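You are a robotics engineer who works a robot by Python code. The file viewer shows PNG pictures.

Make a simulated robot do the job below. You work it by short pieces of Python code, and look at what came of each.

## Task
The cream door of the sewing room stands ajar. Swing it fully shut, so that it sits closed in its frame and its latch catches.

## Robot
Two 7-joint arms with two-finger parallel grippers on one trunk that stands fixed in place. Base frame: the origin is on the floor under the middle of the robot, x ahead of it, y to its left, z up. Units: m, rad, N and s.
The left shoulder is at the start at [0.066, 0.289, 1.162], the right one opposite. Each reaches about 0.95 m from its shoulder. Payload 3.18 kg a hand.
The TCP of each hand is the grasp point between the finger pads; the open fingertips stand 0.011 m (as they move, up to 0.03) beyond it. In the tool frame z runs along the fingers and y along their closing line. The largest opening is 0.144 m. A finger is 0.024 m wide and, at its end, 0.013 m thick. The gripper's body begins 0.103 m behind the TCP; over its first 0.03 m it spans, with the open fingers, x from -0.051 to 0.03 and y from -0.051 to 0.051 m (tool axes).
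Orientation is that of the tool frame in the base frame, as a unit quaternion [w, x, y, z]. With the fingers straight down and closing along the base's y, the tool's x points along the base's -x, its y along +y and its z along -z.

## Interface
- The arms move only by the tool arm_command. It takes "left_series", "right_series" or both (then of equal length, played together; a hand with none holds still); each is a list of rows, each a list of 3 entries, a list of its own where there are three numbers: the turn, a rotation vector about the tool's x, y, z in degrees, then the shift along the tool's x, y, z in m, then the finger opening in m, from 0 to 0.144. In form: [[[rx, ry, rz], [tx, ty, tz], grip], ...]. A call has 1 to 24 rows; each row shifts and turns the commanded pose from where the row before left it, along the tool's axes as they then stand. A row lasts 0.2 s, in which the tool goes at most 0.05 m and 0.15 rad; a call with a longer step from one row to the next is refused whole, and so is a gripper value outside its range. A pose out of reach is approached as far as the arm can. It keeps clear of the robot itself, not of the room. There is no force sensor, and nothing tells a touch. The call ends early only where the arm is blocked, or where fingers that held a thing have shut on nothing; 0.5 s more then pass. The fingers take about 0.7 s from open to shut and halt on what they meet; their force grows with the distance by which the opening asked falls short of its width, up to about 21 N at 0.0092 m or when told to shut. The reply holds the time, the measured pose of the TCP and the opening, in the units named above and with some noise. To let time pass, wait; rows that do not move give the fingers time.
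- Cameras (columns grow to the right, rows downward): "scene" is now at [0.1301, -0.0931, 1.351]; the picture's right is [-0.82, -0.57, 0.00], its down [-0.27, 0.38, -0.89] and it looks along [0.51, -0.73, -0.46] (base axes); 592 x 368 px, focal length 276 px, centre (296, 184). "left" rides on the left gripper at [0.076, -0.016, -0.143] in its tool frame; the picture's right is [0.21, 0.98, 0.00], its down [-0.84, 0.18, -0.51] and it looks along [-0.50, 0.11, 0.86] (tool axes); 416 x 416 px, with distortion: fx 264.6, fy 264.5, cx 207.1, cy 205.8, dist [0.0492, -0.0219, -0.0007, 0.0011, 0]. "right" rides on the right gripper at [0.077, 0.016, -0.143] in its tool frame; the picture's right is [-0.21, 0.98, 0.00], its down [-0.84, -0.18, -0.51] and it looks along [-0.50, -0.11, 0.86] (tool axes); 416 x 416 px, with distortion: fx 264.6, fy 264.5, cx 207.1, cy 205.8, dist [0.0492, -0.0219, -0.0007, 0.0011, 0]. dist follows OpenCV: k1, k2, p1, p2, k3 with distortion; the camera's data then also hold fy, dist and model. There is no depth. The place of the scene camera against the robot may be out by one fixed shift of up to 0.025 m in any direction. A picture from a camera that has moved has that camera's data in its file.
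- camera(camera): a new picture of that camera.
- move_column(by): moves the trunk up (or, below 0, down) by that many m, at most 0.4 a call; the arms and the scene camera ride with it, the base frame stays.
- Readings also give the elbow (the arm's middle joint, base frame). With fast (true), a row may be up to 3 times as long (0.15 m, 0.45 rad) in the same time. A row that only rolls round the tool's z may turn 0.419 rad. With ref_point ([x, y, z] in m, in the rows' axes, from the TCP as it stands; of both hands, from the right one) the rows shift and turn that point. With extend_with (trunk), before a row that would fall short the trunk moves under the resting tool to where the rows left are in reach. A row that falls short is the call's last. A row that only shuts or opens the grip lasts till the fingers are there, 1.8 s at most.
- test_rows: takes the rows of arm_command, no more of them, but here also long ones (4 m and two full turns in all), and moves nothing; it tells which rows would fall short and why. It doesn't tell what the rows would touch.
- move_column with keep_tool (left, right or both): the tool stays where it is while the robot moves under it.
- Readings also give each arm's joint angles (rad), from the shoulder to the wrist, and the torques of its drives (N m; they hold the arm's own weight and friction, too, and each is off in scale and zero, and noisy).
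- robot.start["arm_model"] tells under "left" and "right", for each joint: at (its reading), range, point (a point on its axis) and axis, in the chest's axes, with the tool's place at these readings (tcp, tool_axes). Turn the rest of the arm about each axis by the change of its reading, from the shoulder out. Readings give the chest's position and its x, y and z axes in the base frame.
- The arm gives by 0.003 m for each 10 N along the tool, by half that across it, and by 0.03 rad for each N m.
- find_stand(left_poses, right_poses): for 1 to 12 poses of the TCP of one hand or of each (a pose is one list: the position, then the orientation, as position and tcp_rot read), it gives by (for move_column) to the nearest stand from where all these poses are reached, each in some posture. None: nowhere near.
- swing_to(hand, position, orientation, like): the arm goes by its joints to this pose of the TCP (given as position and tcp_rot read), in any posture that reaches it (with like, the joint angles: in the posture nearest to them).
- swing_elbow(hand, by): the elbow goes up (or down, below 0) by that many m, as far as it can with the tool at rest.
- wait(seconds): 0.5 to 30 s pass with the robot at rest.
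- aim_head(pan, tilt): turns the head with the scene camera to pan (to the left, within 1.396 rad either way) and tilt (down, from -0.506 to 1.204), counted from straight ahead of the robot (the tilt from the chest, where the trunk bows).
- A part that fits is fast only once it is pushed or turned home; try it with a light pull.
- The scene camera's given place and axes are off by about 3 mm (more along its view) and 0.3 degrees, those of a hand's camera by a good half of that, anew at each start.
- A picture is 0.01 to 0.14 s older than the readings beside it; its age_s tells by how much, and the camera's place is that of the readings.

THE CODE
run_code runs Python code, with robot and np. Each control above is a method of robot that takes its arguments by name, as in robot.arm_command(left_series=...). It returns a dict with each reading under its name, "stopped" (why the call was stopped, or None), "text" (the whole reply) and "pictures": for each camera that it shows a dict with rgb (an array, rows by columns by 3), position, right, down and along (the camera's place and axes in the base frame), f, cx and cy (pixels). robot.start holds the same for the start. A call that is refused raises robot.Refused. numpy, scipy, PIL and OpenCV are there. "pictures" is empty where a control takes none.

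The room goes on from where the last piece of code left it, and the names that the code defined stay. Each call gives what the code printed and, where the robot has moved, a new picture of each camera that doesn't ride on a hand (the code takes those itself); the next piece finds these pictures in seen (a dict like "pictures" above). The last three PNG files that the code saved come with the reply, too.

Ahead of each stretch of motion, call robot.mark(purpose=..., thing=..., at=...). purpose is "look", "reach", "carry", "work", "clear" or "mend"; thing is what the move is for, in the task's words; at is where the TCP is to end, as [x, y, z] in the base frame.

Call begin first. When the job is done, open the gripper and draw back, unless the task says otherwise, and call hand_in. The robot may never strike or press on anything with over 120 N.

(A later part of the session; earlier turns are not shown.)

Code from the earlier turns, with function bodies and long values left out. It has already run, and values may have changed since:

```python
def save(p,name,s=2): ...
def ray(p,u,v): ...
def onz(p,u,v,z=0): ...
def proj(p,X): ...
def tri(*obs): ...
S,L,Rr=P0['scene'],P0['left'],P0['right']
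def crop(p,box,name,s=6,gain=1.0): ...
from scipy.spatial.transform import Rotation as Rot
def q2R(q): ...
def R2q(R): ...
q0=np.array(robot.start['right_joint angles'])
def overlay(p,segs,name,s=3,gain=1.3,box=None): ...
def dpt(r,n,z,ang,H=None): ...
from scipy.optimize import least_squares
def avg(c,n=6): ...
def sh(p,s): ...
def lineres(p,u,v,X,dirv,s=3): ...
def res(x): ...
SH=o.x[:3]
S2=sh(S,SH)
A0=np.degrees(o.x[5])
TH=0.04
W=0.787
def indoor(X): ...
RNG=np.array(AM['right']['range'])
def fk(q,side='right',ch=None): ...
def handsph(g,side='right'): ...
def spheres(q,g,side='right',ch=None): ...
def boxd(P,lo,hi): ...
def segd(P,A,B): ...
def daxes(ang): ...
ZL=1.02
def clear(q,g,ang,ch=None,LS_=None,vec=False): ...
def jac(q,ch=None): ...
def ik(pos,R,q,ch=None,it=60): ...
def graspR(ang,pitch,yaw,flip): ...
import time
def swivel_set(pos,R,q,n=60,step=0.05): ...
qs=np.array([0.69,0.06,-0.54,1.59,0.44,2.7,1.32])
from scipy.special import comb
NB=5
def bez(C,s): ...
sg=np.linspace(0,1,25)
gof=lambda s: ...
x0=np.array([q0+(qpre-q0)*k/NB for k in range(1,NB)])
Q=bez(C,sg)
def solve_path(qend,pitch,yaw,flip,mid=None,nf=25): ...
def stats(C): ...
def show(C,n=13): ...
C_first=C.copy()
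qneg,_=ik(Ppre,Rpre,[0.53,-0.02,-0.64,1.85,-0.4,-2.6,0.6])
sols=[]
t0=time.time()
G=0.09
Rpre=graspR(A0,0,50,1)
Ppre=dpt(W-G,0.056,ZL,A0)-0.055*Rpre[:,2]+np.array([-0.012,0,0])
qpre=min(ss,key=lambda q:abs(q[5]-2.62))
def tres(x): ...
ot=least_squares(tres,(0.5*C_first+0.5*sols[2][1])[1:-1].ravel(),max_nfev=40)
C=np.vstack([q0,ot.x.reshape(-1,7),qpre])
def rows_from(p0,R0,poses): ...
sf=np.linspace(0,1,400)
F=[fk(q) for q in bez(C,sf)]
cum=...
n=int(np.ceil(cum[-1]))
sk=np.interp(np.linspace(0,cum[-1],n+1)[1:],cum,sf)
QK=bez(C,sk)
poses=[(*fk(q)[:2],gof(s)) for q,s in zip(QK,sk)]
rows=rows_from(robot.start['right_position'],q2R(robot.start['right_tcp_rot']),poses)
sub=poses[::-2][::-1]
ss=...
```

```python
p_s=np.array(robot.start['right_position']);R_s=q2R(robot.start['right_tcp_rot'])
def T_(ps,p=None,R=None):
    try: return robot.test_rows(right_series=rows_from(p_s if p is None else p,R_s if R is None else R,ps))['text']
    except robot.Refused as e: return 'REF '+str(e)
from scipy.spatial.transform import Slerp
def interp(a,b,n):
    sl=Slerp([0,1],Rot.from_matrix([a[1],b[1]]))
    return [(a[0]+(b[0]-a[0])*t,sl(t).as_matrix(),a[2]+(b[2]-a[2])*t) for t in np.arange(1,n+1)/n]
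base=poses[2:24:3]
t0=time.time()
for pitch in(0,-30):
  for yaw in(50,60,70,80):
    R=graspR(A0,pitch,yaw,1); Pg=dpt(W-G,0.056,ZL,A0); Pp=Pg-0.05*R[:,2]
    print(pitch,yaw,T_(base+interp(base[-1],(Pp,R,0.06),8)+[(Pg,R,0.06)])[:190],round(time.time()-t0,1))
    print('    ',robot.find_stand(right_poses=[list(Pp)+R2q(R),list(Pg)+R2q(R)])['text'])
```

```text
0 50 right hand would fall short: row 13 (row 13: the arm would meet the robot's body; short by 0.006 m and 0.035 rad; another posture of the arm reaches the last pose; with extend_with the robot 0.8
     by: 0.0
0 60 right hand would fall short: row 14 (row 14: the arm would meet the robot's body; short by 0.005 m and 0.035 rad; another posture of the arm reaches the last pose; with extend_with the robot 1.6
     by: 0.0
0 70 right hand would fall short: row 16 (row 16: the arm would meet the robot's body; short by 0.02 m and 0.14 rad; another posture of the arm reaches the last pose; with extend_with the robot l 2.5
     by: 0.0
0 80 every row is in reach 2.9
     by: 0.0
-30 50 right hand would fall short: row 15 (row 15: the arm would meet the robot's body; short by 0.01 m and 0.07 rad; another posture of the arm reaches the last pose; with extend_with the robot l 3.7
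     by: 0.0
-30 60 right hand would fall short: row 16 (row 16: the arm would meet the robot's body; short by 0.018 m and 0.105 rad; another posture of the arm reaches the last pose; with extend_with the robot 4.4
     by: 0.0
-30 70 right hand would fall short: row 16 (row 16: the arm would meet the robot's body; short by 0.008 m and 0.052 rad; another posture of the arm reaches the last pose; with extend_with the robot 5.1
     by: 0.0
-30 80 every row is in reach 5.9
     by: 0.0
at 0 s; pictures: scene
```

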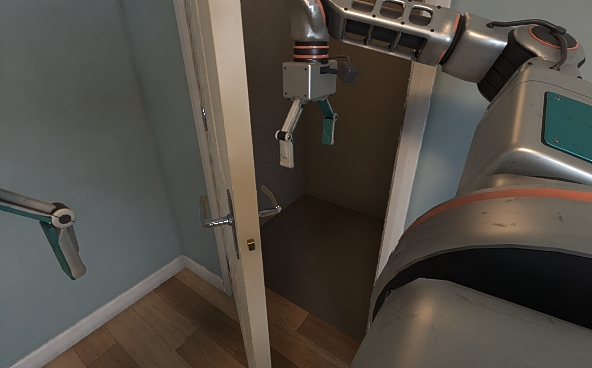

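```python
def simik(ps,q=None,start=None,w=None):
    q=q0.copy() if q is None else np.array(q); prev=start or (p_s,R_s,0.144); out=[]
    for P_ in ps:
        for x in interp(prev,P_,6): q,e=ik(x[0],x[1],q)
        out.append((q.copy(),e)); prev=P_
    return out
for (q,e),P_ in list(zip(simik(poses),poses))[::2]: print(np.round(q,2),round(e,4),np.round(fk(q)[2][3],3),np.round(fk(q)[2][5],3),clear(q,P_[2],A0)['body'])
for pitch,yaw,row in[(0,50,13),(0,60,14),(0,70,15),(0,80,16),(-30,50,15),(-30,60,15),(-30,70,16),(-30,80,16)]:
    R=graspR(A0,pitch,yaw,1); Pg=dpt(W-G,0.056,ZL,A0); Pp=Pg-0.05*R[:,2]
    ps=base+interp(base[-1],(Pp,R,0.06),8); q,e=simik(ps)[row-1]
    print(pitch,yaw,np.round(q,2),np.round(fk(q)[2][3],3),np.round(fk(q)[2][5],3),clear(q,0.06,A0))
for s_ in sols:
    QQ=bez(s_[1],np.linspace(0,1,25)[1:]); print(T_([(*fk(q)[:2],0.06) for q in QQ]))
```

```text
[ 0.01  1.89  0.4   1.73 -1.89  2.3   2.63] 0.0 [ 0.103 -0.632  1.283] [ 0.421 -0.57   1.378] 0.181
[ 0.    1.78  0.38  1.68 -1.77  2.38  2.6 ] 0.0001 [ 0.101 -0.643  1.245] [ 0.422 -0.613  1.344] 0.185
[ 0.02  1.62  0.37  1.66 -1.69  2.45  2.63] 0.0 [ 0.097 -0.653  1.188] [ 0.418 -0.647  1.292] 0.189
[ 0.02  1.38  0.43  1.68 -1.65  2.51  2.74] 0.0001 [ 0.091 -0.649  1.103] [ 0.406 -0.67   1.224] 0.188
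[-0.01  1.12  0.51  1.73 -1.59  2.5   2.91] 0.0001 [ 0.081 -0.623  1.013] [ 0.387 -0.677  1.145] 0.177
[-0.35  1.12  0.56  1.78 -1.13  2.14  2.97] 0.0001 [ 0.03  -0.624  1.019] [ 0.362 -0.667  1.062] 0.177
[-0.45  1.02  0.47  1.84 -0.88  1.96  2.97] 0.0 [-0.    -0.607  0.993] [ 0.336 -0.636  0.981] 0.171
[-0.46  0.87  0.34  1.9  -0.71  1.83  2.97] 0.0 [-0.025 -0.576  0.953] [ 0.31  -0.586  0.907] 0.158
[-0.45  0.7   0.2   1.94 -0.57  1.72  2.97] 0.0001 [-0.044 -0.53   0.909] [ 0.287 -0.518  0.847] 0.14
[-0.42  0.52  0.06  1.98 -0.46  1.61  2.97] 0.0001 [-0.058 -0.471  0.869] [ 0.271 -0.436  0.805] 0.116
[-0.39  0.32 -0.06  2.   -0.35  1.52  2.95] 0.0 [-0.063 -0.401  0.838] [ 0.265 -0.347  0.783] 0.088
[-0.36  0.11 -0.17  2.   -0.25  1.44  2.91] 0.0 [-0.058 -0.323  0.819] [ 0.271 -0.257  0.783] 0.054
[-0.31 -0.11 -0.25  1.98 -0.14  1.37  2.86] 0.0 [-0.04  -0.241  0.815] [ 0.29  -0.175  0.805] -0.026
[-0.23 -0.34 -0.28  1.94 -0.02  1.32  2.8 ] 0.0 [-0.01  -0.161  0.828] [ 0.323 -0.109  0.844] -0.092
[-0.07 -0.37 -0.37  1.9   0.28  1.44  2.46] 0.0 [ 0.047 -0.149  0.825] [ 0.367 -0.067  0.896] -0.108
[ 0.14 -0.37 -0.39  1.85  0.5   1.67  2.15] 0.0 [ 0.118 -0.146  0.829] [ 0.416 -0.051  0.955] -0.042
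[ 0.36 -0.37 -0.34  1.82  0.64  1.93  1.89] 0.0 [ 0.188 -0.148  0.847] [ 0.465 -0.063  1.02 ] -0.034
0 50 [ 0.   -0.37 -0.31  1.9   0.39  1.43  2.43] [ 0.07  -0.15   0.824] [ 0.391 -0.086  0.908] {'door': 0.036, 'bolt': 0.049, 'ih': 0.082, 'oh': 0.032, 'wall': 0.478, 'left': 0.127, 'body': -0.086}
0 60 [ 0.01 -0.37 -0.34  2.    0.64  1.35  2.33] [ 0.072 -0.148  0.825] [ 0.382 -0.089  0.945] {'door': 0.042, 'bolt': 0.059, 'ih': 0.082, 'oh': 0.023, 'wall': 0.479, 'left': 0.11, 'body': -0.084}
0 70 [-0.   -0.37 -0.35  2.14  0.94  1.24  2.18] [ 0.069 -0.147  0.825] [ 0.364 -0.108  0.983] {'door': 0.046, 'bolt': 0.068, 'ih': 0.084, 'oh': 0.017, 'wall': 0.479, 'left': 0.091, 'body': -0.088}
0 80 [-0.01 -0.37 -0.31  2.3   1.35  1.15  1.94] [ 0.068 -0.149  0.824] [ 0.343 -0.144  1.02 ] {'door': 0.049, 'bolt': 0.067, 'ih': 0.085, 'oh': 0.014, 'wall': 0.479, 'left': 0.081, 'body': -0.088}
-30 50 [ 0.11 -0.37 -0.22  1.78  0.43  1.44  2.13] [ 0.108 -0.151  0.826] [ 0.432 -0.096  0.901] {'door': 0.037, 'bolt': 0.065, 'ih': 0.076, 'oh': 0.018, 'wall': 0.478, 'left': 0.149, 'body': -0.047}
-30 60 [ 0.   -0.37 -0.26  1.95  0.61  1.22  2.12] [ 0.071 -0.15   0.824] [ 0.392 -0.108  0.92 ] {'door': 0.034, 'bolt': 0.06, 'ih': 0.073, 'oh': 0.018, 'wall': 0.478, 'left': 0.135, 'body': -0.084}
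-30 70 [ 0.   -0.37 -0.29  2.11  0.98  1.13  1.81] [ 0.071 -0.149  0.824] [ 0.375 -0.122  0.969] {'door': 0.035, 'bolt': 0.06, 'ih': 0.073, 'oh': 0.014, 'wall': 0.478, 'left': 0.11, 'body': -0.084}
-30 80 [-0.07 -0.37 -0.28  2.28  1.32  0.99  1.6 ] [ 0.047 -0.149  0.824] [ 0.339 -0.15   0.994] {'door': 0.028, 'bolt': 0.045, 'ih': 0.067, 'oh': 0.012, 'wall': 0.473, 'left': 0.103, 'body': -0.087}
right hand would fall short: row 17, 18, 19, 20, 21, 22, 23, 24 (row 17: the arm would meet the robot's body; short by 0.021 m and 0.122 rad; another posture of the arm reaches the last pose; with extend_with the robot looks for a place from which the rows are in reach)
every row is in reach
every row is in reach
at 0 s; pictures: scene
```

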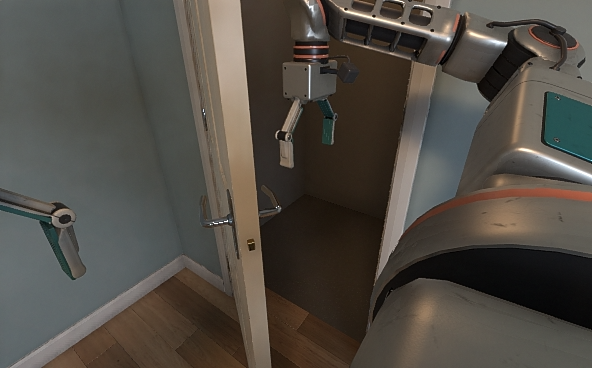

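```python
def gp(ang,yaw,pitch=0,back=0,g=0.06):
    R=graspR(ang,pitch,yaw,1); return (dpt(W-G,0.056,ZL,ang)-back*R[:,2],R,g)
def variant(C,pitch,yaw,back=0.055):
    P_,R,_=gp(A0,yaw,pitch,back); qe,e=ik(P_,R,C[-1]); d=qe-C[-1]
    C=C.copy(); C[-1]+=d; C[-2]+=0.5*d; return C
def sample(C,n=None,rot=0.145,lin=0.045):
    sf=np.linspace(0,1,300); F=[fk(q) for q in bez(C,sf)]
    cum=np.r_[0,np.cumsum([max(Rot.from_matrix(a[1].T@b[1]).magnitude()/rot,np.linalg.norm(a[0]-b[0])/lin) for a,b in zip(F,F[1:])])]
    n=n or int(np.ceil(cum[-1])); sk=np.interp(np.linspace(0,cum[-1],n+1)[1:],cum,sf); QK=bez(C,sk)
    return [(*fk(q)[:2],gof(s)) for q,s in zip(QK,sk)],QK
for i in(1,2):
  for pitch,yaw in[(sols[i][2][0],55),(0,60),(0,55),(0,50),(0,45)]:
    Cv=variant(sols[i][1],pitch,yaw); ps,QK=sample(Cv,18)
    tail=[gp(A0,yaw,pitch)]+[gp(A0*(1-t),yaw+(3-yaw)*t,pitch) for t in(0.2,0.4,0.6,0.8,1)]
    print(i,round(pitch),yaw,len(sample(Cv)[0]),T_(ps+tail)[:170])
for i in(1,2):
  ps,QK=sample(sols[i][1])
  for k in range(0,len(ps),2):
    ss=swivel_set(ps[k][0],ps[k][1],QK[k],n=50)
    cs=[clear(q,ps[k][2],A0) for q in ss]
    print(k,len(ss),{kk:min(c[kk] for c in cs) for kk in cs[0]},np.round(fk(ss[0])[2][3],2),np.round(fk(ss[-1])[2][3],2))
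```

```text
1 14 55 23 right hand would fall short: row 10, 11, 12, 13, 14, 15, 16, 17, 18, 19, 20, 21, 22, 23, 24 (row 10: joint 5 at its end (1 is at the shoulder); short by 0.029 m and 0.122
1 0 60 24 right hand would fall short: row 10, 11, 12, 13, 14, 15, 16, 17, 18, 19, 20, 21, 22, 23, 24 (row 10: joint 5 at its end (1 is at the shoulder); short by 0.04 m and 0.175 
1 0 55 24 right hand would fall short: row 10, 11, 12, 13, 14, 15, 16, 17, 18, 19, 20, 21, 22, 23, 24 (row 10: joint 5 at its end (1 is at the shoulder); short by 0.041 m and 0.192
1 0 50 25 right hand would fall short: row 10, 11, 12, 13, 14, 15, 16, 17, 18, 19, 20, 21, 22, 23, 24 (row 10: joint 5 at its end (1 is at the shoulder); short by 0.04 m and 0.209 
1 0 45 25 right hand would fall short: row 9, 10, 11, 12, 13, 14, 15, 16, 17, 18, 19, 20, 21, 22, 23, 24 (row 9: joint 5 at its end (1 is at the shoulder); short by 0.011 m and 0.0
2 -10 55 32 right hand would fall short: row 17 (row 17: the arm would meet the robot's body; short by 0.025 m and 0.157 rad; another posture of the arm reaches the last pose; with e
2 0 60 33 right hand would fall short: row 17 (row 17: the arm would meet the robot's body; short by 0.014 m and 0.105 rad; another posture of the arm reaches the last pose; with e
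2 0 55 33 right hand would fall short: row 17 (row 17: the arm would meet the robot's body; short by 0.033 m and 0.244 rad; another posture of the arm reaches the last pose; with e
2 0 50 33 right hand would fall short: row 16 (row 16: the arm would meet the robot's body; short by 0.007 m and 0.052 rad; another posture of the arm reaches the last pose; with e
2 0 45 33 right hand would fall short: row 16 (row 16: the arm would meet the robot's body; short by 0.007 m and 0.052 rad; another posture of the arm reaches the last pose; with e
0 71 {'door': 0.051, 'bolt': 0.11, 'ih': 0.063, 'oh': 0.118, 'wall': 0.065, 'left': 0.296, 'body': 0.142} [ 0.13 -0.65  1.19] [ 0.1  -0.51  1.45]
2 70 {'door': 0.067, 'bolt': 0.079, 'ih': 0.045, 'oh': 0.114, 'wall': 0.057, 'left': 0.295, 'body': 0.143} [ 0.08 -0.65  1.17] [ 0.12 -0.51  1.45]
4 75 {'door': 0.073, 'bolt': 0.091, 'ih': 0.04, 'oh': 0.128, 'wall': 0.06, 'left': 0.286, 'body': 0.142} [ 0.02 -0.65  1.14] [ 0.16 -0.51  1.43]
6 96 {'door': 0.072, 'bolt': 0.108, 'ih': 0.071, 'oh': 0.148, 'wall': 0.067, 'left': 0.274, 'body': 0.139} [-0.03 -0.64  1.14] [ 0.24 -0.52  1.39]
8 78 {'door': 0.061, 'bolt': 0.136, 'ih': 0.134, 'oh': 0.193, 'wall': 0.063, 'left': 0.346, 'body': 0.181} [ 0.06 -0.65  1.23] [ 0.13 -0.63  1.27]
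10 95 {'door': 0.042, 'bolt': 0.174, 'ih': 0.201, 'oh': 0.233, 'wall': 0.06, 'left': 0.363, 'body': 0.158} [-0.09 -0.58  0.99] [ 0.11 -0.65  1.13]
12 100 {'door': 0.045, 'bolt': 0.145, 'ih': 0.121, 'oh': 0.201, 'wall': 0.1, 'left': 0.299, 'body': 0.038} [-0.14 -0.28  0.86] [ 0.27 -0.57  1.06]
14 96 {'door': 0.048, 'bolt': 0.076, 'ih': 0.044, 'oh': 0.13, 'wall': 0.159, 'left': 0.267, 'body': -0.058} [-0.1  -0.16  0.86] [ 0.32 -0.51  1.03]
16 86 {'door': 0.043, 'bolt': 0.058, 'ih': 0.048, 'oh': 0.121, 'wall': 0.214, 'left': 0.201, 'body': -0.08} [-0.04 -0.15  0.84] [ 0.32 -0.49  0.99]
18 53 {'door': 0.062, 'bolt': 0.114, 'ih': 0.155, 'oh': 0.112, 'wall': 0.313, 'left': 0.131, 'body': -0.094} [ 0.04 -0.15  0.82] [ 0.2  -0.4   0.84]
20 38 {'door': 0.063, 'bolt': 0.084, 'ih': 0.106, 'oh': 0.035, 'wall': 0.399, 'left': 0.073, 'body': -0.036} [ 0.13 -0.15  0.83] [ 0.22 -0.31  0.83]
22 32 {'door': 0.056, 'bolt': 0.1, 'ih': 0.093, 'oh': 0.018, 'wall': 0.426, 'left': 0.039, 'body': -0.031} [ 0.2  -0.15  0.85] [ 0.27 -0.28  0.86]
0 70 {'door': 0.047, 'bolt': 0.133, 'ih': 0.094, 'oh': 0.135, 'wall': 0.066, 'left': 0.292, 'body': 0.142} [ 0.14 -0.65  1.2 ] [ 0.1  -0.51  1.45]
2 73 {'door': 0.048, 'bolt': 0.118, 'ih': 0.091, 'oh': 0.129, 'wall': 0.061, 'left': 0.29, 'body': 0.143} [ 0.12 -0.65  1.18] [ 0.12 -0.51  1.45]
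4 53 {'door': 0.045, 'bolt': 0.105, 'ih': 0.058, 'oh': 0.127, 'wall': 0.058, 'left': 0.283, 'body': 0.184} [ 0.13 -0.64  1.08] [ 0.09 -0.65  1.17]
6 46 {'door': 0.05, 'bolt': 0.095, 'ih': 0.058, 'oh': 0.129, 'wall': 0.052, 'left': 0.279, 'body': 0.176} [ 0.12 -0.62  1.02] [ 0.07 -0.65  1.15]
8 45 {'door': 0.059, 'bolt': 0.087, 'ih': 0.057, 'oh': 0.133, 'wall': 0.05, 'left': 0.277, 'body': 0.16} [ 0.11 -0.58  0.95] [ 0.06 -0.65  1.14]
10 49 {'door': 0.068, 'bolt': 0.081, 'ih': 0.043, 'oh': 0.137, 'wall': 0.054, 'left': 0.274, 'body': 0.135} [ 0.1  -0.52  0.88] [ 0.05 -0.65  1.13]
12 62 {'door': 0.074, 'bolt': 0.08, 'ih': 0.049, 'oh': 0.137, 'wall': 0.058, 'left': 0.269, 'body': 0.101} [ 0.09 -0.43  0.83] [ 0.08 -0.65  1.14]
14 91 {'door': 0.07, 'bolt': 0.076, 'ih': 0.077, 'oh': 0.141, 'wall': 0.064, 'left': 0.263, 'body': 0.061} [ 0.1  -0.33  0.8 ] [ 0.11 -0.65  1.11]
16 72 {'door': 0.054, 'bolt': 0.071, 'ih': 0.111, 'oh': 0.142, 'wall': 0.078, 'left': 0.249, 'body': 0.081} [-0.01 -0.38  0.82] [ 0.14 -0.63  1.07]
18 72 {'door': 0.043, 'bolt': 0.064, 'ih': 0.126, 'oh': 0.141, 'wall': 0.103, 'left': 0.225, 'body': 0.064} [-0.03 -0.34  0.81] [ 0.18 -0.61  1.02]
20 74 {'door': 0.053, 'bolt': 0.056, 'ih': 0.131, 'oh': 0.132, 'wall': 0.141, 'left': 0.198, 'body': 0.04} [-0.04 -0.28  0.81] [ 0.21 -0.57  0.97]
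22 72 {'door': 0.06, 'bolt': 0.05, 'ih': 0.127, 'oh': 0.121, 'wall': 0.19, 'left': 0.171, 'body': -0.003} [-0.03 -0.22  0.82] [ 0.22 -0.52  0.92]
24 66 {'door': 0.047, 'bolt': 0.048, 'ih': 0.12, 'oh': 0.103, 'wall': 0.242, 'left': 0.15, 'body': -0.069} [-0.01 -0.16  0.83] [ 0.22 -0.47  0.88]
26 56 {'door': 0.043, 'bolt': 0.053, 'ih': 0.11, 'oh': 0.074, 'wall': 0.295, 'left': 0.142, 'body': -0.095} [ 0.02 -0.15  0.82] [ 0.22 -0.42  0.86]
28 46 {'door': 0.052, 'bolt': 0.065, 'ih': 0.1, 'oh': 0.042, 'wall': 0.34, 'left': 0.144, 'body': -0.082} [ 0.08 -0.15  0.82] [ 0.24 -0.37  0.85]
30 38 {'door': 0.057, 'bolt': 0.082, 'ih': 0.095, 'oh': 0.022, 'wall': 0.375, 'left': 0.115, 'body': -0.032} [ 0.13 -0.15  0.83] [ 0.26 -0.34  0.85]
at 0 s; pictures: scene
```

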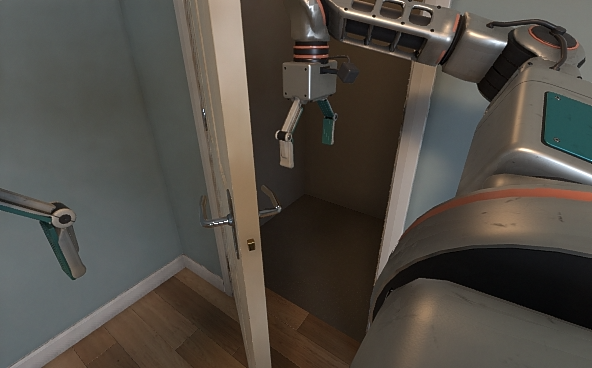

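```python
def linclear(qa,qb,g=0.06,ch=None):
    cs=[clear(qa+(qb-qa)*t,g,A0,ch) for t in np.linspace(0,1,25)]
    return {kk:min(c[kk] for c in cs) for kk in cs[0]}
print('direct',linclear(q0,qpre))
for t in np.linspace(0,1,11): 
    f=fk(q0+(qpre-q0)*t); print(f[0],f[1][:,2],clear(q0+(qpre-q0)*t,0.06,A0))
ps,QK=sample(C)
for k in(17,19,21,23):
    ss=swivel_set(ps[k][0],ps[k][1],QK[k],n=40); print(k,ps[k][0])
    for q in ss[::10]: print('  ',np.round(fk(q)[2][3],2),linclear(q,qpre))
# swing from the grasp, smallest joint change
tail=[gp(A0,48)]+[gp(A0*(1-t),48+(3-48)*t,0,0,0.018) for t in np.linspace(0.1,1,10)]
for (q,e),t in zip(simik(tail,qpre,(Ppre,Rpre,0.06)),np.linspace(0,1,11)): print(np.round(q,2),round(e,4),np.round(fk(q)[2][3],3),clear(q,0.018,A0*(1-t)))
tail=[gp(A0,48)]+[gp(A0*(1-t),48,0,0,0.018) for t in np.linspace(0.1,1,10)]
for (q,e),t in zip(simik(tail,qpre,(Ppre,Rpre,0.06)),np.linspace(0,1,11)): print(np.round(q,2),round(e,4),np.round(fk(q)[2][3],3),clear(q,0.018,A0*(1-t)))
```

```text
0.097, 'oh': 0.02, 'wall': 0.435, 'left': 0.081, 'body': 0.028}
17 [ 0.3286 -0.3294  1.0192]
   [-0.04 -0.53  0.91] {'door': -0.033, 'bolt': 0.005, 'ih': 0.008, 'oh': 0.014, 'wall': 0.181, 'left': 0.081, 'body': 0.028}
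   [-0.01 -0.59  0.97] {'door': -0.033, 'bolt': -0.003, 'ih': 0.003, 'oh': 0.014, 'wall': 0.122, 'left': 0.081, 'body': 0.028}
   [ 0.04 -0.62  1.01] {'door': -0.034, 'bolt': -0.002, 'ih': -0.005, 'oh': 0.011, 'wall': 0.089, 'left': 0.081, 'body': 0.028}
   [ 0.08 -0.64  1.04] {'door': -0.034, 'bolt': -0.006, 'ih': -0.01, 'oh': -0.006, 'wall': 0.077, 'left': 0.081, 'body': 0.028}
   [ 0.1  -0.64  1.06] {'door': -0.035, 'bolt': -0.022, 'ih': 0.021, 'oh': -0.016, 'wall': 0.073, 'left': 0.081, 'body': 0.028}
   [ 0.12 -0.64  1.07] {'door': -0.01, 'bolt': 0.002, 'ih': 0.057, 'oh': -0.012, 'wall': 0.072, 'left': 0.081, 'body': 0.028}
   [ 0.14 -0.64  1.08] {'door': -0.0, 'bolt': 0.014, 'ih': 0.082, 'oh': -0.007, 'wall': 0.072, 'left': 0.076, 'body': 0.028}
   [ 0.16 -0.64  1.1 ] {'door': -0.0, 'bolt': 0.02, 'ih': 0.078, 'oh': 0.003, 'wall': 0.075, 'left': 0.053, 'body': 0.028}
19 [ 0.3386 -0.3043  1.0151]
   [-0.06 -0.46  0.86] {'door': -0.03, 'bolt': 0.001, 'ih': 0.015, 'oh': 0.015, 'wall': 0.251, 'left': 0.081, 'body': 0.028}
   [-0.02 -0.53  0.9 ] {'door': -0.034, 'bolt': 0.007, 'ih': 0.009, 'oh': 0.014, 'wall': 0.181, 'left': 0.081, 'body': 0.028}
   [ 0.03 -0.58  0.94] {'door': -0.033, 'bolt': 0.003, 'ih': 0.002, 'oh': 0.008, 'wall': 0.134, 'left': 0.081, 'body': 0.028}
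   [ 0.07 -0.6   0.97] {'door': -0.033, 'bolt': -0.016, 'ih': 0.003, 'oh': -0.005, 'wall': 0.11, 'left': 0.081, 'body': 0.028}
   [ 0.11 -0.61  0.99] {'door': -0.026, 'bolt': -0.011, 'ih': 0.031, 'oh': -0.009, 'wall': 0.1, 'left': 0.081, 'body': 0.028}
   [ 0.15 -0.61  1.01] {'door': 0.007, 'bolt': 0.014, 'ih': 0.065, 'oh': -0.009, 'wall': 0.098, 'left': 0.081, 'body': 0.028}
   [ 0.18 -0.61  1.03] {'door': 0.034, 'bolt': 0.028, 'ih': 0.088, 'oh': -0.002, 'wall': 0.1, 'left': 0.075, 'body': 0.028}
   [ 0.21 -0.6   1.05] {'door': 0.033, 'bolt': 0.035, 'ih': 0.091, 'oh': 0.007, 'wall': 0.108, 'left': 0.054, 'body': 0.028}
   [ 0.25 -0.59  1.06] {'door': 0.021, 'bolt': 0.04, 'ih': 0.06, 'oh': 0.01, 'wall': 0.121, 'left': 0.033, 'body': 0.028}
21 [ 0.3553 -0.2814  1.0142]
   [-0.06 -0.38  0.83] {'door': -0.03, 'bolt': -0.012, 'ih': 0.024, 'oh': 0.016, 'wall': 0.328, 'left': 0.081, 'body': 0.028}
   [-0.02 -0.46  0.85] {'door': -0.03, 'bolt': -0.007, 'ih': 0.018, 'oh': 0.015, 'wall': 0.252, 'left': 0.081, 'body': 0.028}
   [ 0.03 -0.52  0.88] {'door': -0.033, 'bolt': -0.01, 'ih': 0.014, 'oh': 0.009, 'wall': 0.195, 'left': 0.081, 'body': 0.028}
   [ 0.08 -0.55  0.91] {'door': -0.033, 'bolt': -0.012, 'ih': 0.021, 'oh': 0.002, 'wall': 0.161, 'left': 0.081, 'body': 0.028}
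   [ 0.13 -0.57  0.93] {'door': -0.008, 'bolt': 0.007, 'ih': 0.045, 'oh': -0.003, 'wall': 0.144, 'left': 0.081, 'body': 0.028}
   [ 0.17 -0.57  0.96] {'door': 0.021, 'bolt': 0.03, 'ih': 0.074, 'oh': -0.003, 'wall': 0.139, 'left': 0.081, 'body': 0.028}
   [ 0.21 -0.57  0.98] {'door': 0.047, 'bolt': 0.044, 'ih': 0.092, 'oh': 0.004, 'wall': 0.142, 'left': 0.075, 'body': 0.028}
   [ 0.24 -0.56  0.99] {'door': 0.051, 'bolt': 0.05, 'ih': 0.096, 'oh': 0.009, 'wall': 0.149, 'left': 0.065, 'body': 0.028}
23 [ 0.3792 -0.2633  1.0162]
   [-0.05 -0.3   0.81] {'door': -0.024, 'bolt': -0.016, 'ih': 0.039, 'oh': 0.017, 'wall': 0.412, 'left': 0.081, 'body': 0.014}
   [-0.01 -0.38  0.82] {'door': -0.028, 'bolt': -0.017, 'ih': 0.035, 'oh': 0.017, 'wall': 0.333, 'left': 0.081, 'body': 0.028}
   [ 0.03 -0.44  0.83] {'door': -0.026, 'bolt': -0.01, 'ih': 0.034, 'oh': 0.014, 'wall': 0.269, 'left': 0.081, 'body': 0.028}
   [ 0.09 -0.49  0.85] {'door': -0.01, 'bolt': 0.006, 'ih': 0.042, 'oh': 0.008, 'wall': 0.226, 'left': 0.081, 'body': 0.028}
   [ 0.14 -0.51  0.88] {'door': 0.011, 'bolt': 0.028, 'ih': 0.06, 'oh': 0.004, 'wall': 0.202, 'left': 0.081, 'body': 0.028}
   [ 0.19 -0.52  0.9 ] {'door': 0.033, 'bolt': 0.046, 'ih': 0.081, 'oh': 0.003, 'wall': 0.193, 'left': 0.081, 'body': 0.028}
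   [ 0.22 -0.52  0.93] {'door': 0.05, 'bolt': 0.051, 'ih': 0.093, 'oh': 0.007, 'wall': 0.193, 'left': 0.076, 'body': 0.028}
[ 0.6   0.09 -0.59  1.79  0.57  2.66  1.38] 0.0 [ 0.271 -0.303  0.859] {'door': 0.03, 'bolt': 0.09, 'ih': 0.07, 'oh': -0.008, 'wall': 0.409, 'left': 0.086, 'body': 0.049}
[ 0.54  0.16 -0.55  1.91  0.59  2.65  1.35] 0.0 [ 0.251 -0.33   0.849] {'door': 0.029, 'bolt': 0.092, 'ih': 0.069, 'oh': -0.008, 'wall': 0.382, 'left': 0.078, 'body': 0.06}
[ 0.48  0.24 -0.51  2.01  0.62  2.65  1.33] 0.0 [ 0.23  -0.36   0.843] {'door': 0.028, 'bolt': 0.094, 'ih': 0.067, 'oh': -0.008, 'wall': 0.352, 'left': 0.081, 'body': 0.072}
[ 0.42  0.32 -0.46  2.1   0.66  2.66  1.31] 0.0 [ 0.21  -0.392  0.841] {'door': 0.027, 'bolt': 0.094, 'ih': 0.066, 'oh': -0.008, 'wall': 0.32, 'left': 0.096, 'body': 0.085}
[ 0.36  0.42 -0.4   2.17  0.71  2.68  1.31] 0.0 [ 0.189 -0.427  0.846] {'door': 0.026, 'bolt': 0.093, 'ih': 0.065, 'oh': -0.008, 'wall': 0.285, 'left': 0.12, 'body': 0.099}
[ 0.3   0.53 -0.33  2.22  0.78  2.72  1.32] 0.0 [ 0.166 -0.465  0.857] {'door': 0.025, 'bolt': 0.091, 'ih': 0.063, 'oh': -0.008, 'wall': 0.247, 'left': 0.149, 'body': 0.114}
[ 0.24  0.65 -0.26  2.24  0.85  2.78  1.34] 0.0 [ 0.143 -0.504  0.876] {'door': 0.025, 'bolt': 0.09, 'ih': 0.062, 'oh': -0.008, 'wall': 0.208, 'left': 0.183, 'body': 0.129}
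[ 0.16  0.79 -0.19  2.24  0.96  2.83  1.41] 0.0 [ 0.119 -0.543  0.903] {'door': 0.024, 'bolt': 0.088, 'ih': 0.061, 'oh': -0.008, 'wall': 0.167, 'left': 0.219, 'body': 0.145}
[ 0.07  0.93 -0.11  2.22  1.12  2.83  1.54] 0.0 [ 0.097 -0.578  0.939] {'door': 0.024, 'bolt': 0.087, 'ih': 0.06, 'oh': -0.008, 'wall': 0.128, 'left': 0.257, 'body': 0.159}
[-0.03  1.1  -0.06  2.17  1.32  2.83  1.73] 0.0 [ 0.079 -0.613  0.992] {'door': 0.023, 'bolt': 0.085, 'ih': 0.06, 'oh': -0.008, 'wall': 0.096, 'left': 0.296, 'body': 0.173}
[-0.17  1.36 -0.04  2.1   1.65  2.8   2.06] 0.0 [ 0.078 -0.645  1.077] {'door': 0.023, 'bolt': 0.084, 'ih': 0.059, 'oh': -0.008, 'wall': 0.067, 'left': 0.336, 'body': 0.186}
[ 0.6   0.09 -0.59  1.79  0.57  2.66  1.38] 0.0 [ 0.271 -0.303  0.859] {'door': 0.03, 'bolt': 0.09, 'ih': 0.07, 'oh': -0.008, 'wall': 0.409, 'left': 0.086, 'body': 0.049}
[ 0.53  0.22 -0.6   1.98  0.66  2.65  1.35] 0.0 [ 0.245 -0.351  0.849] {'door': 0.03, 'bolt': 0.09, 'ih': 0.07, 'oh': -0.008, 'wall': 0.361, 'left': 0.072, 'body': 0.068}
[ 0.45  0.37 -0.59  2.14  0.75  2.67  1.34] 0.0 [ 0.218 -0.403  0.849] {'door': 0.03, 'bolt': 0.09, 'ih': 0.07, 'oh': -0.008, 'wall': 0.309, 'left': 0.081, 'body': 0.089}
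[ 0.38  0.54 -0.57  2.28  0.85  2.72  1.35] 0.0 [ 0.188 -0.463  0.863] {'door': 0.03, 'bolt': 0.09, 'ih': 0.07, 'oh': -0.008, 'wall': 0.249, 'left': 0.109, 'body': 0.113}
[ 0.31  0.76 -0.54  2.4   0.96  2.8   1.42] 0.0 [ 0.154 -0.53   0.9  ] {'door': 0.03, 'bolt': 0.09, 'ih': 0.07, 'oh': -0.008, 'wall': 0.182, 'left': 0.149, 'body': 0.14}
[ 0.21  1.05 -0.52  2.48  1.17  2.83  1.65] 0.0 [ 0.119 -0.597  0.97 ] {'door': 0.03, 'bolt': 0.082, 'ih': 0.07, 'oh': -0.008, 'wall': 0.115, 'left': 0.195, 'body': 0.162}
[ 0.24  1.43 -0.69  2.48  1.53  2.74  2.16] 0.0338 [ 0.101 -0.647  1.095] {'door': 0.02, 'bolt': 0.086, 'ih': 0.063, 'oh': -0.008, 'wall': 0.065, 'left': 0.25, 'body': 0.187}
[ 0.24  1.71 -0.84  2.48  1.92  2.39  2.76] 0.0304 [ 0.082 -0.653  1.193] {'door': 0.019, 'bolt': 0.084, 'ih': 0.062, 'oh': -0.005, 'wall': 0.059, 'left': 0.302, 'body': 0.189}
[ 1.37  1.86 -1.91  2.47  2.08  1.88  2.97] 0.0001 [-0.01  -0.647  1.173] {'door': 0.03, 'bolt': 0.09, 'ih': 0.07, 'oh': -0.008, 'wall': 0.065, 'left': 0.35, 'body': 0.186}
[ 1.92  2.15 -2.24  2.38  2.25  1.33  2.97] 0.0 [-0.1   -0.608  1.094] {'door': 0.03, 'bolt': 0.09, 'ih': 0.07, 'oh': -0.008, 'wall': 0.096, 'left': 0.403, 'body': 0.171}
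[ 2.08  2.31 -2.21  2.26  2.43  0.92  2.97] 0.0 [-0.131 -0.576  1.05 ] {'door': 0.03, 'bolt': 0.09, 'ih': 0.07, 'oh': -0.008, 'wall': 0.042, 'left': 0.417, 'body': 0.158}
at 0 s; pictures: none, as the robot has not moved
```

```python
G=0.11
ps3,QK3=sample(sols[2][1],30)
base=ps3[1:22:2]   # 11 rows
print(base[-1][0],base[-1][1][:,2],base[-1][1][:,0])
t0=time.time()
for pitch in(-30,-45,-60,-70):
  for yaw in(10,25,40,55):
    pre=gp(A0,yaw,pitch,0.05)
    seq=base+interp(base[-1],pre,6)+[gp(A0*(1-t),yaw,pitch,0,0.02) for t in np.linspace(0,1,7)]
    tx=T_(seq)
    sm=simik(seq); out=[]
    for k,ang in((17,A0),(20,A0/2),(23,0)):
        ss=swivel_set(seq[k][0],seq[k][1],sm[k][0],n=40,step=0.08)
        ok=[q for q in ss if clear(q,0.02,ang)['body']>0.045]
        if ok:
            q=min(ok,key=lambda q:abs(q[5])); c=clear(q,0.02,ang); out.append((round(float(q[3]),2),round(float(q[5]),2),c['door'],c['wall']))
        else: out.append(None)
    print(pitch,yaw,tx[:75],out)
print(time.time()-t0)
```

```text
[ 0.3819 -0.2668  0.981 ] [ 0.3283 -0.1566  0.9315] [-0.9297 -0.2279  0.2893]
-30 10 right hand would fall short: row 17 (row 17: the arm would meet the robot's [None, (1.75, 1.67, 0.018, 0.248), (1.85, 0.7, 0.018, 0.093)]
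-30 25 every row is in reach [(1.24, 2.7, 0.02, 0.415), (1.98, 1.35, 0.02, 0.251), (1.97, 0.29, 0.02, 0.084)]
-30 40 right hand would fall short: row 16 (row 16: the arm would meet the robot's [(1.54, 2.24, 0.022, 0.409), (2.18, 1.06, 0.022, 0.255), (2.03, 0.08, 0.022, 0.049)]
-30 55 right hand would fall short: row 17 (row 17: the arm would meet the robot's [(1.81, 1.84, 0.025, 0.417), (2.35, 0.73, 0.025, 0.259), (2.03, 0.06, 0.025, 0.01)]
-45 10 right hand would fall short: row 17 (row 17: the arm would meet the robot's [None, (1.65, 1.58, 0.018, 0.248), (1.64, 1.26, 0.018, 0.088)]
-45 25 every row is in reach [(1.25, 2.28, 0.019, 0.416), (1.88, 1.21, 0.019, 0.25), (1.78, 1.19, 0.019, 0.064)]
-45 40 every row is in reach [(1.55, 1.9, 0.021, 0.416), (2.1, 0.86, 0.021, 0.254), (1.87, 1.49, 0.021, 0.036)]
-45 55 every row is in reach [(1.82, 1.65, 0.024, 0.407), (2.28, 0.54, 0.024, 0.255), None]
-60 10 every row is in reach [(0.97, 2.39, 0.019, 0.415), (1.55, 1.52, 0.019, 0.249), (1.4, 1.65, 0.019, 0.057)]
-60 25 every row is in reach [(1.3, 1.95, 0.02, 0.413), (1.79, 1.16, 0.02, 0.252), (1.56, 1.54, 0.02, 0.04)]
-60 40 every row is in reach [(1.59, 1.6, 0.022, 0.417), (2.02, 0.76, 0.022, 0.252), (1.68, 1.57, 0.022, 0.02)]
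-60 55 every row is in reach [(1.85, 1.37, 0.024, 0.413), (2.22, 0.34, 0.024, 0.248), None]
-70 10 every row is in reach [(1.04, 2.14, 0.012, 0.416), (1.49, 1.54, 0.021, 0.251), (1.21, 1.85, 0.021, 0.034)]
-70 25 every row is in reach [(1.36, 1.75, 0.022, 0.411), (1.74, 1.15, 0.022, 0.25), (1.4, 1.69, 0.022, 0.022)]
-70 40 every row is in reach [(1.63, 1.44, 0.023, 0.41), (1.97, 0.75, 0.023, 0.244), (1.55, 1.62, 0.023, 0.008)]
-70 55 every row is in reach [(1.88, 1.22, 0.018, 0.409), (2.18, 0.32, 0.018, 0.237), None]
13.290385007858276
at 0 s; pictures: scene
```

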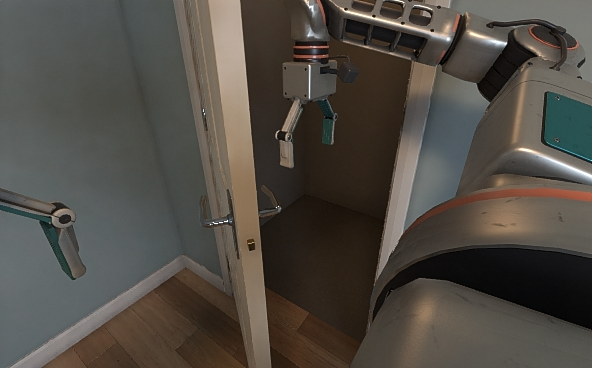

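```python
PIT,YAW=-48,25; GO=0.046
gof=lambda s:0.144+(GO-0.144)*min(1,s/0.3)
Ppre,Rpre,_=gp(A0,YAW,PIT,0.062)
ss=swivel_set(Ppre,Rpre,[0.45,0,-0.5,1.3,0.7,2.1,1.5]); 
for q in ss[::5]: print(np.round(q,2),np.round(fk(q)[2][3],2),clear(q,GO,A0))
qpre=min(ss,key=lambda q:abs(fk(q)[2][3][1]+0.28))
Ci=sols[2][1].copy(); Ci+=np.linspace(0,1,len(Ci))[:,None]*(qpre-Ci[-1])
ot=least_squares(tres,Ci[1:-1].ravel(),max_nfev=40)
C=np.vstack([q0,ot.x.reshape(-1,7),qpre]); print(stats(C)); show(C)
for n in(12,15,18,21,23):
    ps,QK=sample(C,n); tail=[gp(A0*(1-t),YAW,PIT,0.008,0.02) for t in np.linspace(0,1,24-n)]
    print(n,T_(ps+tail))
ps,QK=sample(C); print(len(ps),T_(ps[:24]))
```

```text
[ 0.52 -0.36  0.15  1.07 -0.24  2.05  2.03] [ 0.24 -0.17  0.86] {'door': 0.048, 'bolt': 0.104, 'ih': 0.092, 'oh': 0.026, 'wall': 0.471, 'left': 0.227, 'body': -0.022}
[ 0.51 -0.27 -0.01  1.07 -0.14  2.12  1.91] [ 0.24 -0.19  0.86] {'door': 0.048, 'bolt': 0.104, 'ih': 0.092, 'oh': 0.026, 'wall': 0.461, 'left': 0.234, 'body': -0.008}
[ 0.52 -0.18 -0.16  1.07 -0.06  2.21  1.78] [ 0.25 -0.22  0.85] {'door': 0.048, 'bolt': 0.104, 'ih': 0.092, 'oh': 0.026, 'wall': 0.451, 'left': 0.238, 'body': 0.006}
[ 0.54 -0.1  -0.31  1.07  0.    2.32  1.64] [ 0.25 -0.24  0.85] {'door': 0.048, 'bolt': 0.104, 'ih': 0.092, 'oh': 0.026, 'wall': 0.441, 'left': 0.238, 'body': 0.02}
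[ 0.57 -0.03 -0.45  1.07  0.03  2.45  1.5 ] [ 0.26 -0.27  0.85] {'door': 0.048, 'bolt': 0.104, 'ih': 0.092, 'oh': 0.026, 'wall': 0.432, 'left': 0.238, 'body': 0.033}
[ 0.6   0.03 -0.57  1.07  0.03  2.59  1.35] [ 0.27 -0.28  0.86] {'door': 0.048, 'bolt': 0.104, 'ih': 0.092, 'oh': 0.026, 'wall': 0.425, 'left': 0.238, 'body': 0.042}
[ 0.64  0.08 -0.68  1.07 -0.    2.74  1.19] [ 0.28 -0.3   0.87] {'door': 0.048, 'bolt': 0.104, 'ih': 0.092, 'oh': 0.026, 'wall': 0.413, 'left': 0.238, 'body': 0.047}
(np.float64(0.616), 228)
0.0 [ 0.01  1.93  0.4   1.78 -1.96  2.26  2.67] [ 0.419 -0.544  1.137] [-0.  0. -1.] el [ 0.1  -0.63  1.3 ] [0.045, 0.142, 0.097, 0.139, 0.086, 0.293, 0.178]
0.08 [-0.07  1.63  0.56  1.76 -1.92  2.34  2.64] [ 0.407 -0.517  1.096] [ 0.01  0.37 -0.93] el [ 0.1  -0.65  1.19] [0.054, 0.118, 0.078, 0.124, 0.06, 0.302, 0.189]
0.17 [-0.15  1.34  0.68  1.78 -1.79  2.3   2.66] [ 0.39  -0.487  1.059] [ 0.04  0.67 -0.74] el [ 0.08 -0.65  1.09] [0.054, 0.095, 0.05, 0.116, 0.058, 0.303, 0.187]
0.25 [-0.24  1.08  0.71  1.82 -1.62  2.2   2.67] [ 0.368 -0.455  1.022] [ 0.08  0.88 -0.46] el [ 0.04 -0.62  1.01] [0.055, 0.073, 0.058, 0.116, 0.058, 0.298, 0.176]
0.33 [-0.32  0.84  0.67  1.85 -1.43  2.07  2.65] [ 0.348 -0.417  0.988] [ 0.13  0.98 -0.14] el [ 0.   -0.57  0.94] [0.06, 0.064, 0.068, 0.129, 0.067, 0.289, 0.158]
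0.42 [-0.38  0.63  0.56  1.87 -1.24  1.93  2.58] [ 0.335 -0.375  0.964] [0.19 0.96 0.19] el [-0.03 -0.52  0.89] [0.071, 0.072, 0.083, 0.146, 0.113, 0.274, 0.135]
0.5 [-0.4   0.45  0.38  1.86 -1.05  1.82  2.47] [ 0.332 -0.334  0.949] [0.25 0.83 0.5 ] el [-0.06 -0.46  0.86] [0.07, 0.082, 0.122, 0.159, 0.188, 0.259, 0.112]
0.58 [-0.37  0.31  0.18  1.81 -0.86  1.76  2.31] [ 0.342 -0.298  0.942] [0.29 0.59 0.75] el [-0.06 -0.4   0.84] [0.051, 0.087, 0.16, 0.163, 0.282, 0.243, 0.09]
0.67 [-0.28  0.19 -0.02  1.71 -0.68  1.77  2.13] [ 0.365 -0.268  0.94 ] [0.29 0.31 0.91] el [-0.03 -0.36  0.81] [0.052, 0.086, 0.163, 0.158, 0.355, 0.216, 0.07]
0.75 [-0.12  0.1  -0.21  1.58 -0.5   1.86  1.94] [ 0.402 -0.25   0.944] [0.24 0.01 0.97] el [ 0.03 -0.32  0.8 ] [0.052, 0.079, 0.153, 0.138, 0.392, 0.195, 0.056]
0.83 [ 0.1   0.04 -0.36  1.41 -0.31  2.03  1.74] [ 0.453 -0.252  0.952] [ 0.17 -0.27  0.95] el [ 0.1  -0.29  0.8 ] [0.055, 0.069, 0.131, 0.099, 0.418, 0.191, 0.046]
0.92 [ 0.35  0.02 -0.46  1.23 -0.13  2.27  1.56] [ 0.514 -0.278  0.965] [ 0.08 -0.52  0.85] el [ 0.19 -0.28  0.82] [0.053, 0.073, 0.103, 0.047, 0.426, 0.217, 0.039]
1.0 [ 0.6   0.02 -0.55  1.07  0.04  2.56  1.38] [ 0.57  -0.325  0.978] [-0.01 -0.74  0.67] el [ 0.27 -0.28  0.86] [0.048, 0.104, 0.092, 0.026, 0.426, 0.238, 0.04]
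12 every row is in reach
15 every row is in reach
18 every row is in reach
21 every row is in reach
23 every row is in reach
28 every row is in reach
at 0 s; pictures: scene
```

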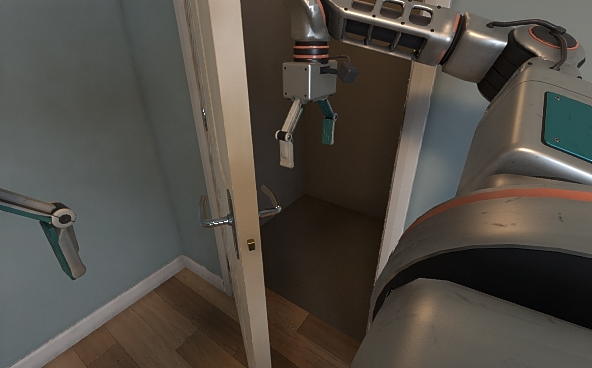

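```python
worst={}
for k in range(len(ps)):
    for q in swivel_set(ps[k][0],ps[k][1],QK[k],n=40)[::2]:
        for kk,v in clear(q,ps[k][2],A0).items(): worst[kk]=min(worst.get(kk,1),v)
print(worst)
assert min(worst[k] for k in('door','bolt','ih','wall','left'))>0.035
rows=rows_from(p_s,R_s,ps)
robot.mark(purpose='reach',thing='handle of the cream door',at=[float(v) for v in gp(A0,YAW,PIT,0.008)[0]])
K1=22
r=robot.arm_command(right_series=rows[:K1]); print(r['text']); cmd=ps[K1-1]
def err(r,cmd): return np.array(r['right_position'])-cmd[0], np.degrees(Rot.from_matrix(q2R(r['right_tcp_rot'])@cmd[1].T).as_rotvec())
print(err(r,cmd))
R1=avg('right',3); save(R1,'a.png')
print(robot.test_rows(right_series=rows[K1:]+rows_from(ps[-1][0],ps[-1][1],[gp(A0*(1-t),YAW,PIT,0.008,0.02) for t in np.linspace(0,1,16)]))['text'])
```

```text
{'door': 0.048, 'bolt': 0.064, 'ih': 0.046, 'oh': 0.026, 'wall': 0.052, 'left': 0.189, 'body': -0.058}
time: 6.6
left_position: [0.4166, -0.043, 1.1549]
left_tcp_rot: [0.0, -0.001, 1.0, 0.0]
left_opening: 0.144
left_joint angles: [2.211, 0.086, -1.52, 1.567, -1.691, 2.042, -2.302]
left_joint torques: [15.89, 5.61, 6.85, -5.55, -0.01, -0.15, 0.01]
left_elbow: [0.3714, 0.2894, 1.3596]
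right_position: [0.4049, -0.2491, 0.9437]
right_tcp_rot: [0.2, 0.113, 0.019, 0.973]
right_opening: 0.0475
right_joint angles: [-0.115, 0.002, -0.115, 1.557, -0.585, 1.878, 2.025]
right_joint torques: [6.33, -2.27, -0.07, 7.07, -0.11, 0.36, 0.25]
right_elbow: [0.0263, -0.2848, 0.7991]
right joints allow a turn about the tool's z of: [2.618, -0.698]
trunk travel left (down, up): [-0.244, 0.126]
chest position: [0.046, -0.0012, 1.1625]
chest axes: [[0.9971, 0.0001, -0.0766], [-0.0001, 1.0, 0.0002], [0.0766, -0.0002, 0.9971]]
head pan, tilt: [-0.962, 0.482]
(array([-0.0008,  0.0003, -0.0007]), array([-0.1486, -0.4684, -0.0871]))
every row is in reach
at 7 s; pictures: scene, a.png
```

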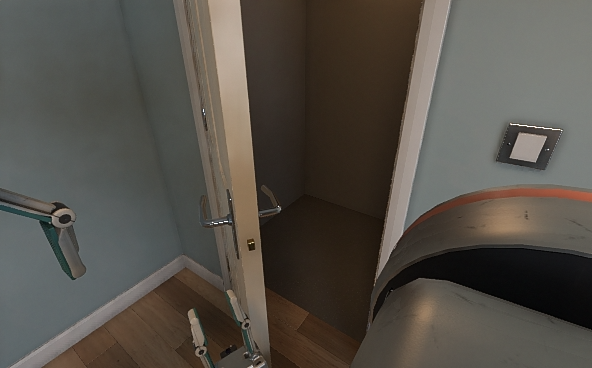

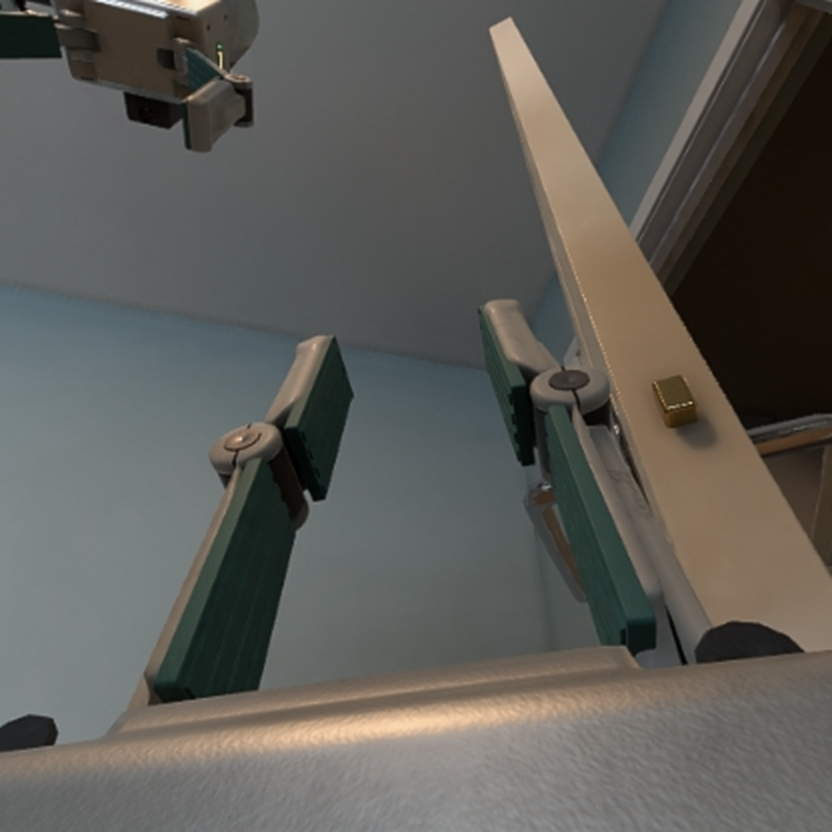

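```python
for nm,obs in dict(elbow=[(S2,170+238/7-.25,150+512/7-.25),(R1,540/2,498/2)],tip=[(S2,170+240/7-.25,150+325/7-.25),(R1,585/2,592/2)],bolt=[(S2,170+572/7-.25,150+678/7-.25),(R1,673/2,393/2),(Rr,350+570/14,80+320/14)]).items():
    X,e=tri(*obs); print(nm,X,e,indoor(X))
def doorsegs(ang):
    return [(dpt(W,0,0.8,ang),dpt(W,0,1.4,ang),'red'),(dpt(W,-TH,0.8,ang),dpt(W,-TH,1.4,ang),'lime'),(dpt(W-.065,0,ZL,ang),dpt(W-.065,.056,ZL,ang),'cyan'),(dpt(W-.18,.056,ZL,ang),dpt(W-.065,.056,ZL,ang),'cyan'),([0.2967,-0.7906,0.7],[0.2967,-0.7906,1.5],'yellow')]
overlay(R1,doorsegs(A0),'a.png',s=5,box=(220,120,416,340))
S1=sh(avg('scene'),SH); crop(S1,(370,60,470,200),'b.png',7,1.5)
o_,d_=ray(S1,528,146); print('switch',o_+d_*(-0.805-o_[1])/d_[1])
```

```text
elbow [ 0.5362 -0.3478  1.019 ] [0.0004, 0.0004] [0.0695 0.055  1.019 ]
tip [ 0.6273 -0.417   1.016 ] [0.0025, 0.0025] [0.1838 0.0516 1.016 ]
bolt [ 0.4272 -0.3637  1.0003] [0.0014, 0.0024, 0.0031] [-0.01   -0.0212  1.0003]
switch [ 0.0462 -0.805   1.1452]
at 7 s; pictures: a.png, b.png
```

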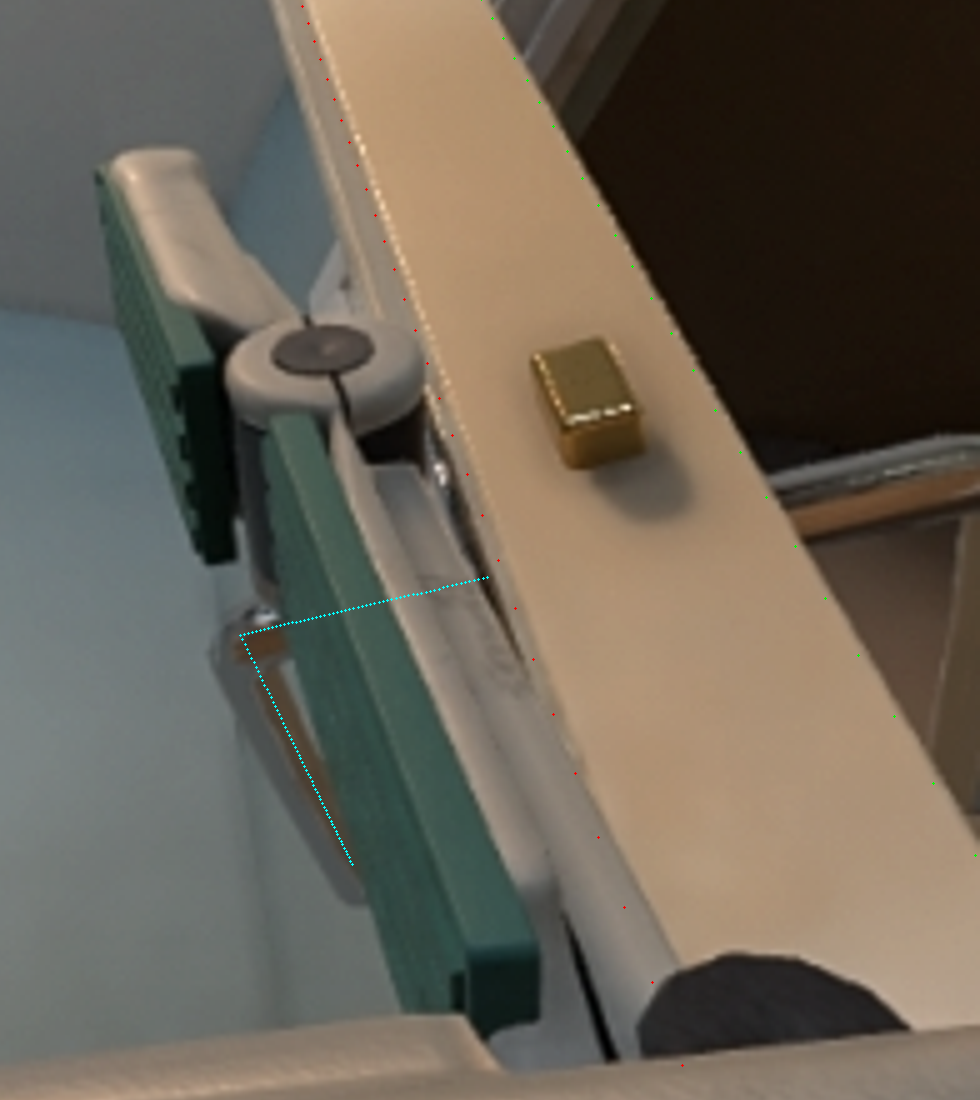

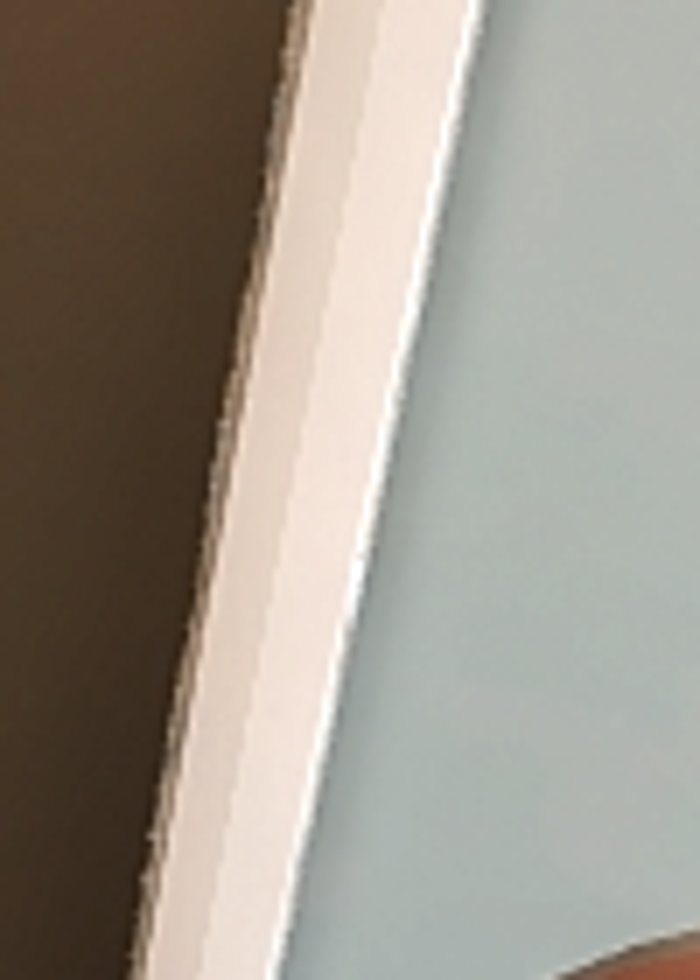

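```python
ZL=1.019; NL=0.0575
def gp(ang,yaw=YAW,pitch=PIT,back=0.007,g=GO):
    R=graspR(ang,pitch,yaw,1); return (dpt(W-G,NL,ZL,ang)-back*R[:,2],R,g)
seq=ps[K1:-1]+[gp(A0,back=0.055),gp(A0,back=0.035),gp(A0,back=0.018),gp(A0)]
for x in seq: print(x[0],indoor(x[0]))
def go(seq,**kw):
    global cmd,r
    r=robot.arm_command(right_series=rows_from(cmd[0],cmd[1],seq),**kw); cmd=seq[-1]
    print('t',r['time'],'stopped',r['stopped'],'pos',r['right_position'],'open',r['right_opening'],'err',err(r,cmd)); print(' q',r['right_joint angles'],'tau',r['right_joint torques'],'el',r['right_elbow'])
    extra=[l for l in r['text'].split('\n') if not l.startswith(('time','left_','right_','chest','head','trunk','right joints'))]
    if extra: print(extra)
go(seq)
R2=avg('right',3); overlay(R2,doorsegs(A0),'a.png',s=2)
Sg=sh(avg('scene',3),SH); crop(Sg,(150,160,320,330),'b.png',5,1.4)
```

```text
[ 0.4294 -0.2482  0.9479] [-0.0754  0.074   0.9479]
[ 0.4565 -0.2525  0.9526] [-0.0508  0.0862  0.9526]
[ 0.486  -0.2632  0.9584] [-0.0206  0.0947  0.9584]
[ 0.516  -0.2798  0.9652] [0.0134 0.0986 0.9652]
[ 0.5445 -0.3009  0.9722] [0.0489 0.098  0.9722]
[ 0.5711 -0.3287  0.982 ] [0.0868 0.0909 0.982 ]
[ 0.571  -0.3435  0.9954] [0.0952 0.0787 0.9954]
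[ 0.5708 -0.356   1.0069] [0.1024 0.0684 1.0069]
[ 0.5707 -0.3642  1.0143] [0.107  0.0617 1.0143]
t 8.9 stopped None pos [0.5718, -0.364, 1.0175] open 0.0475 err (array([0.0011, 0.0002, 0.0032]), array([-0.0365, -0.1888, -0.0561]))
 q [0.496, -0.143, -0.115, 1.232, 0.073, 1.998, 1.862] tau [19.04, -3.58, -0.98, 7.24, -1.01, -0.47, 0.27] el [0.2428, -0.2304, 0.8455]
at 9 s; pictures: scene, a.png, b.png
```

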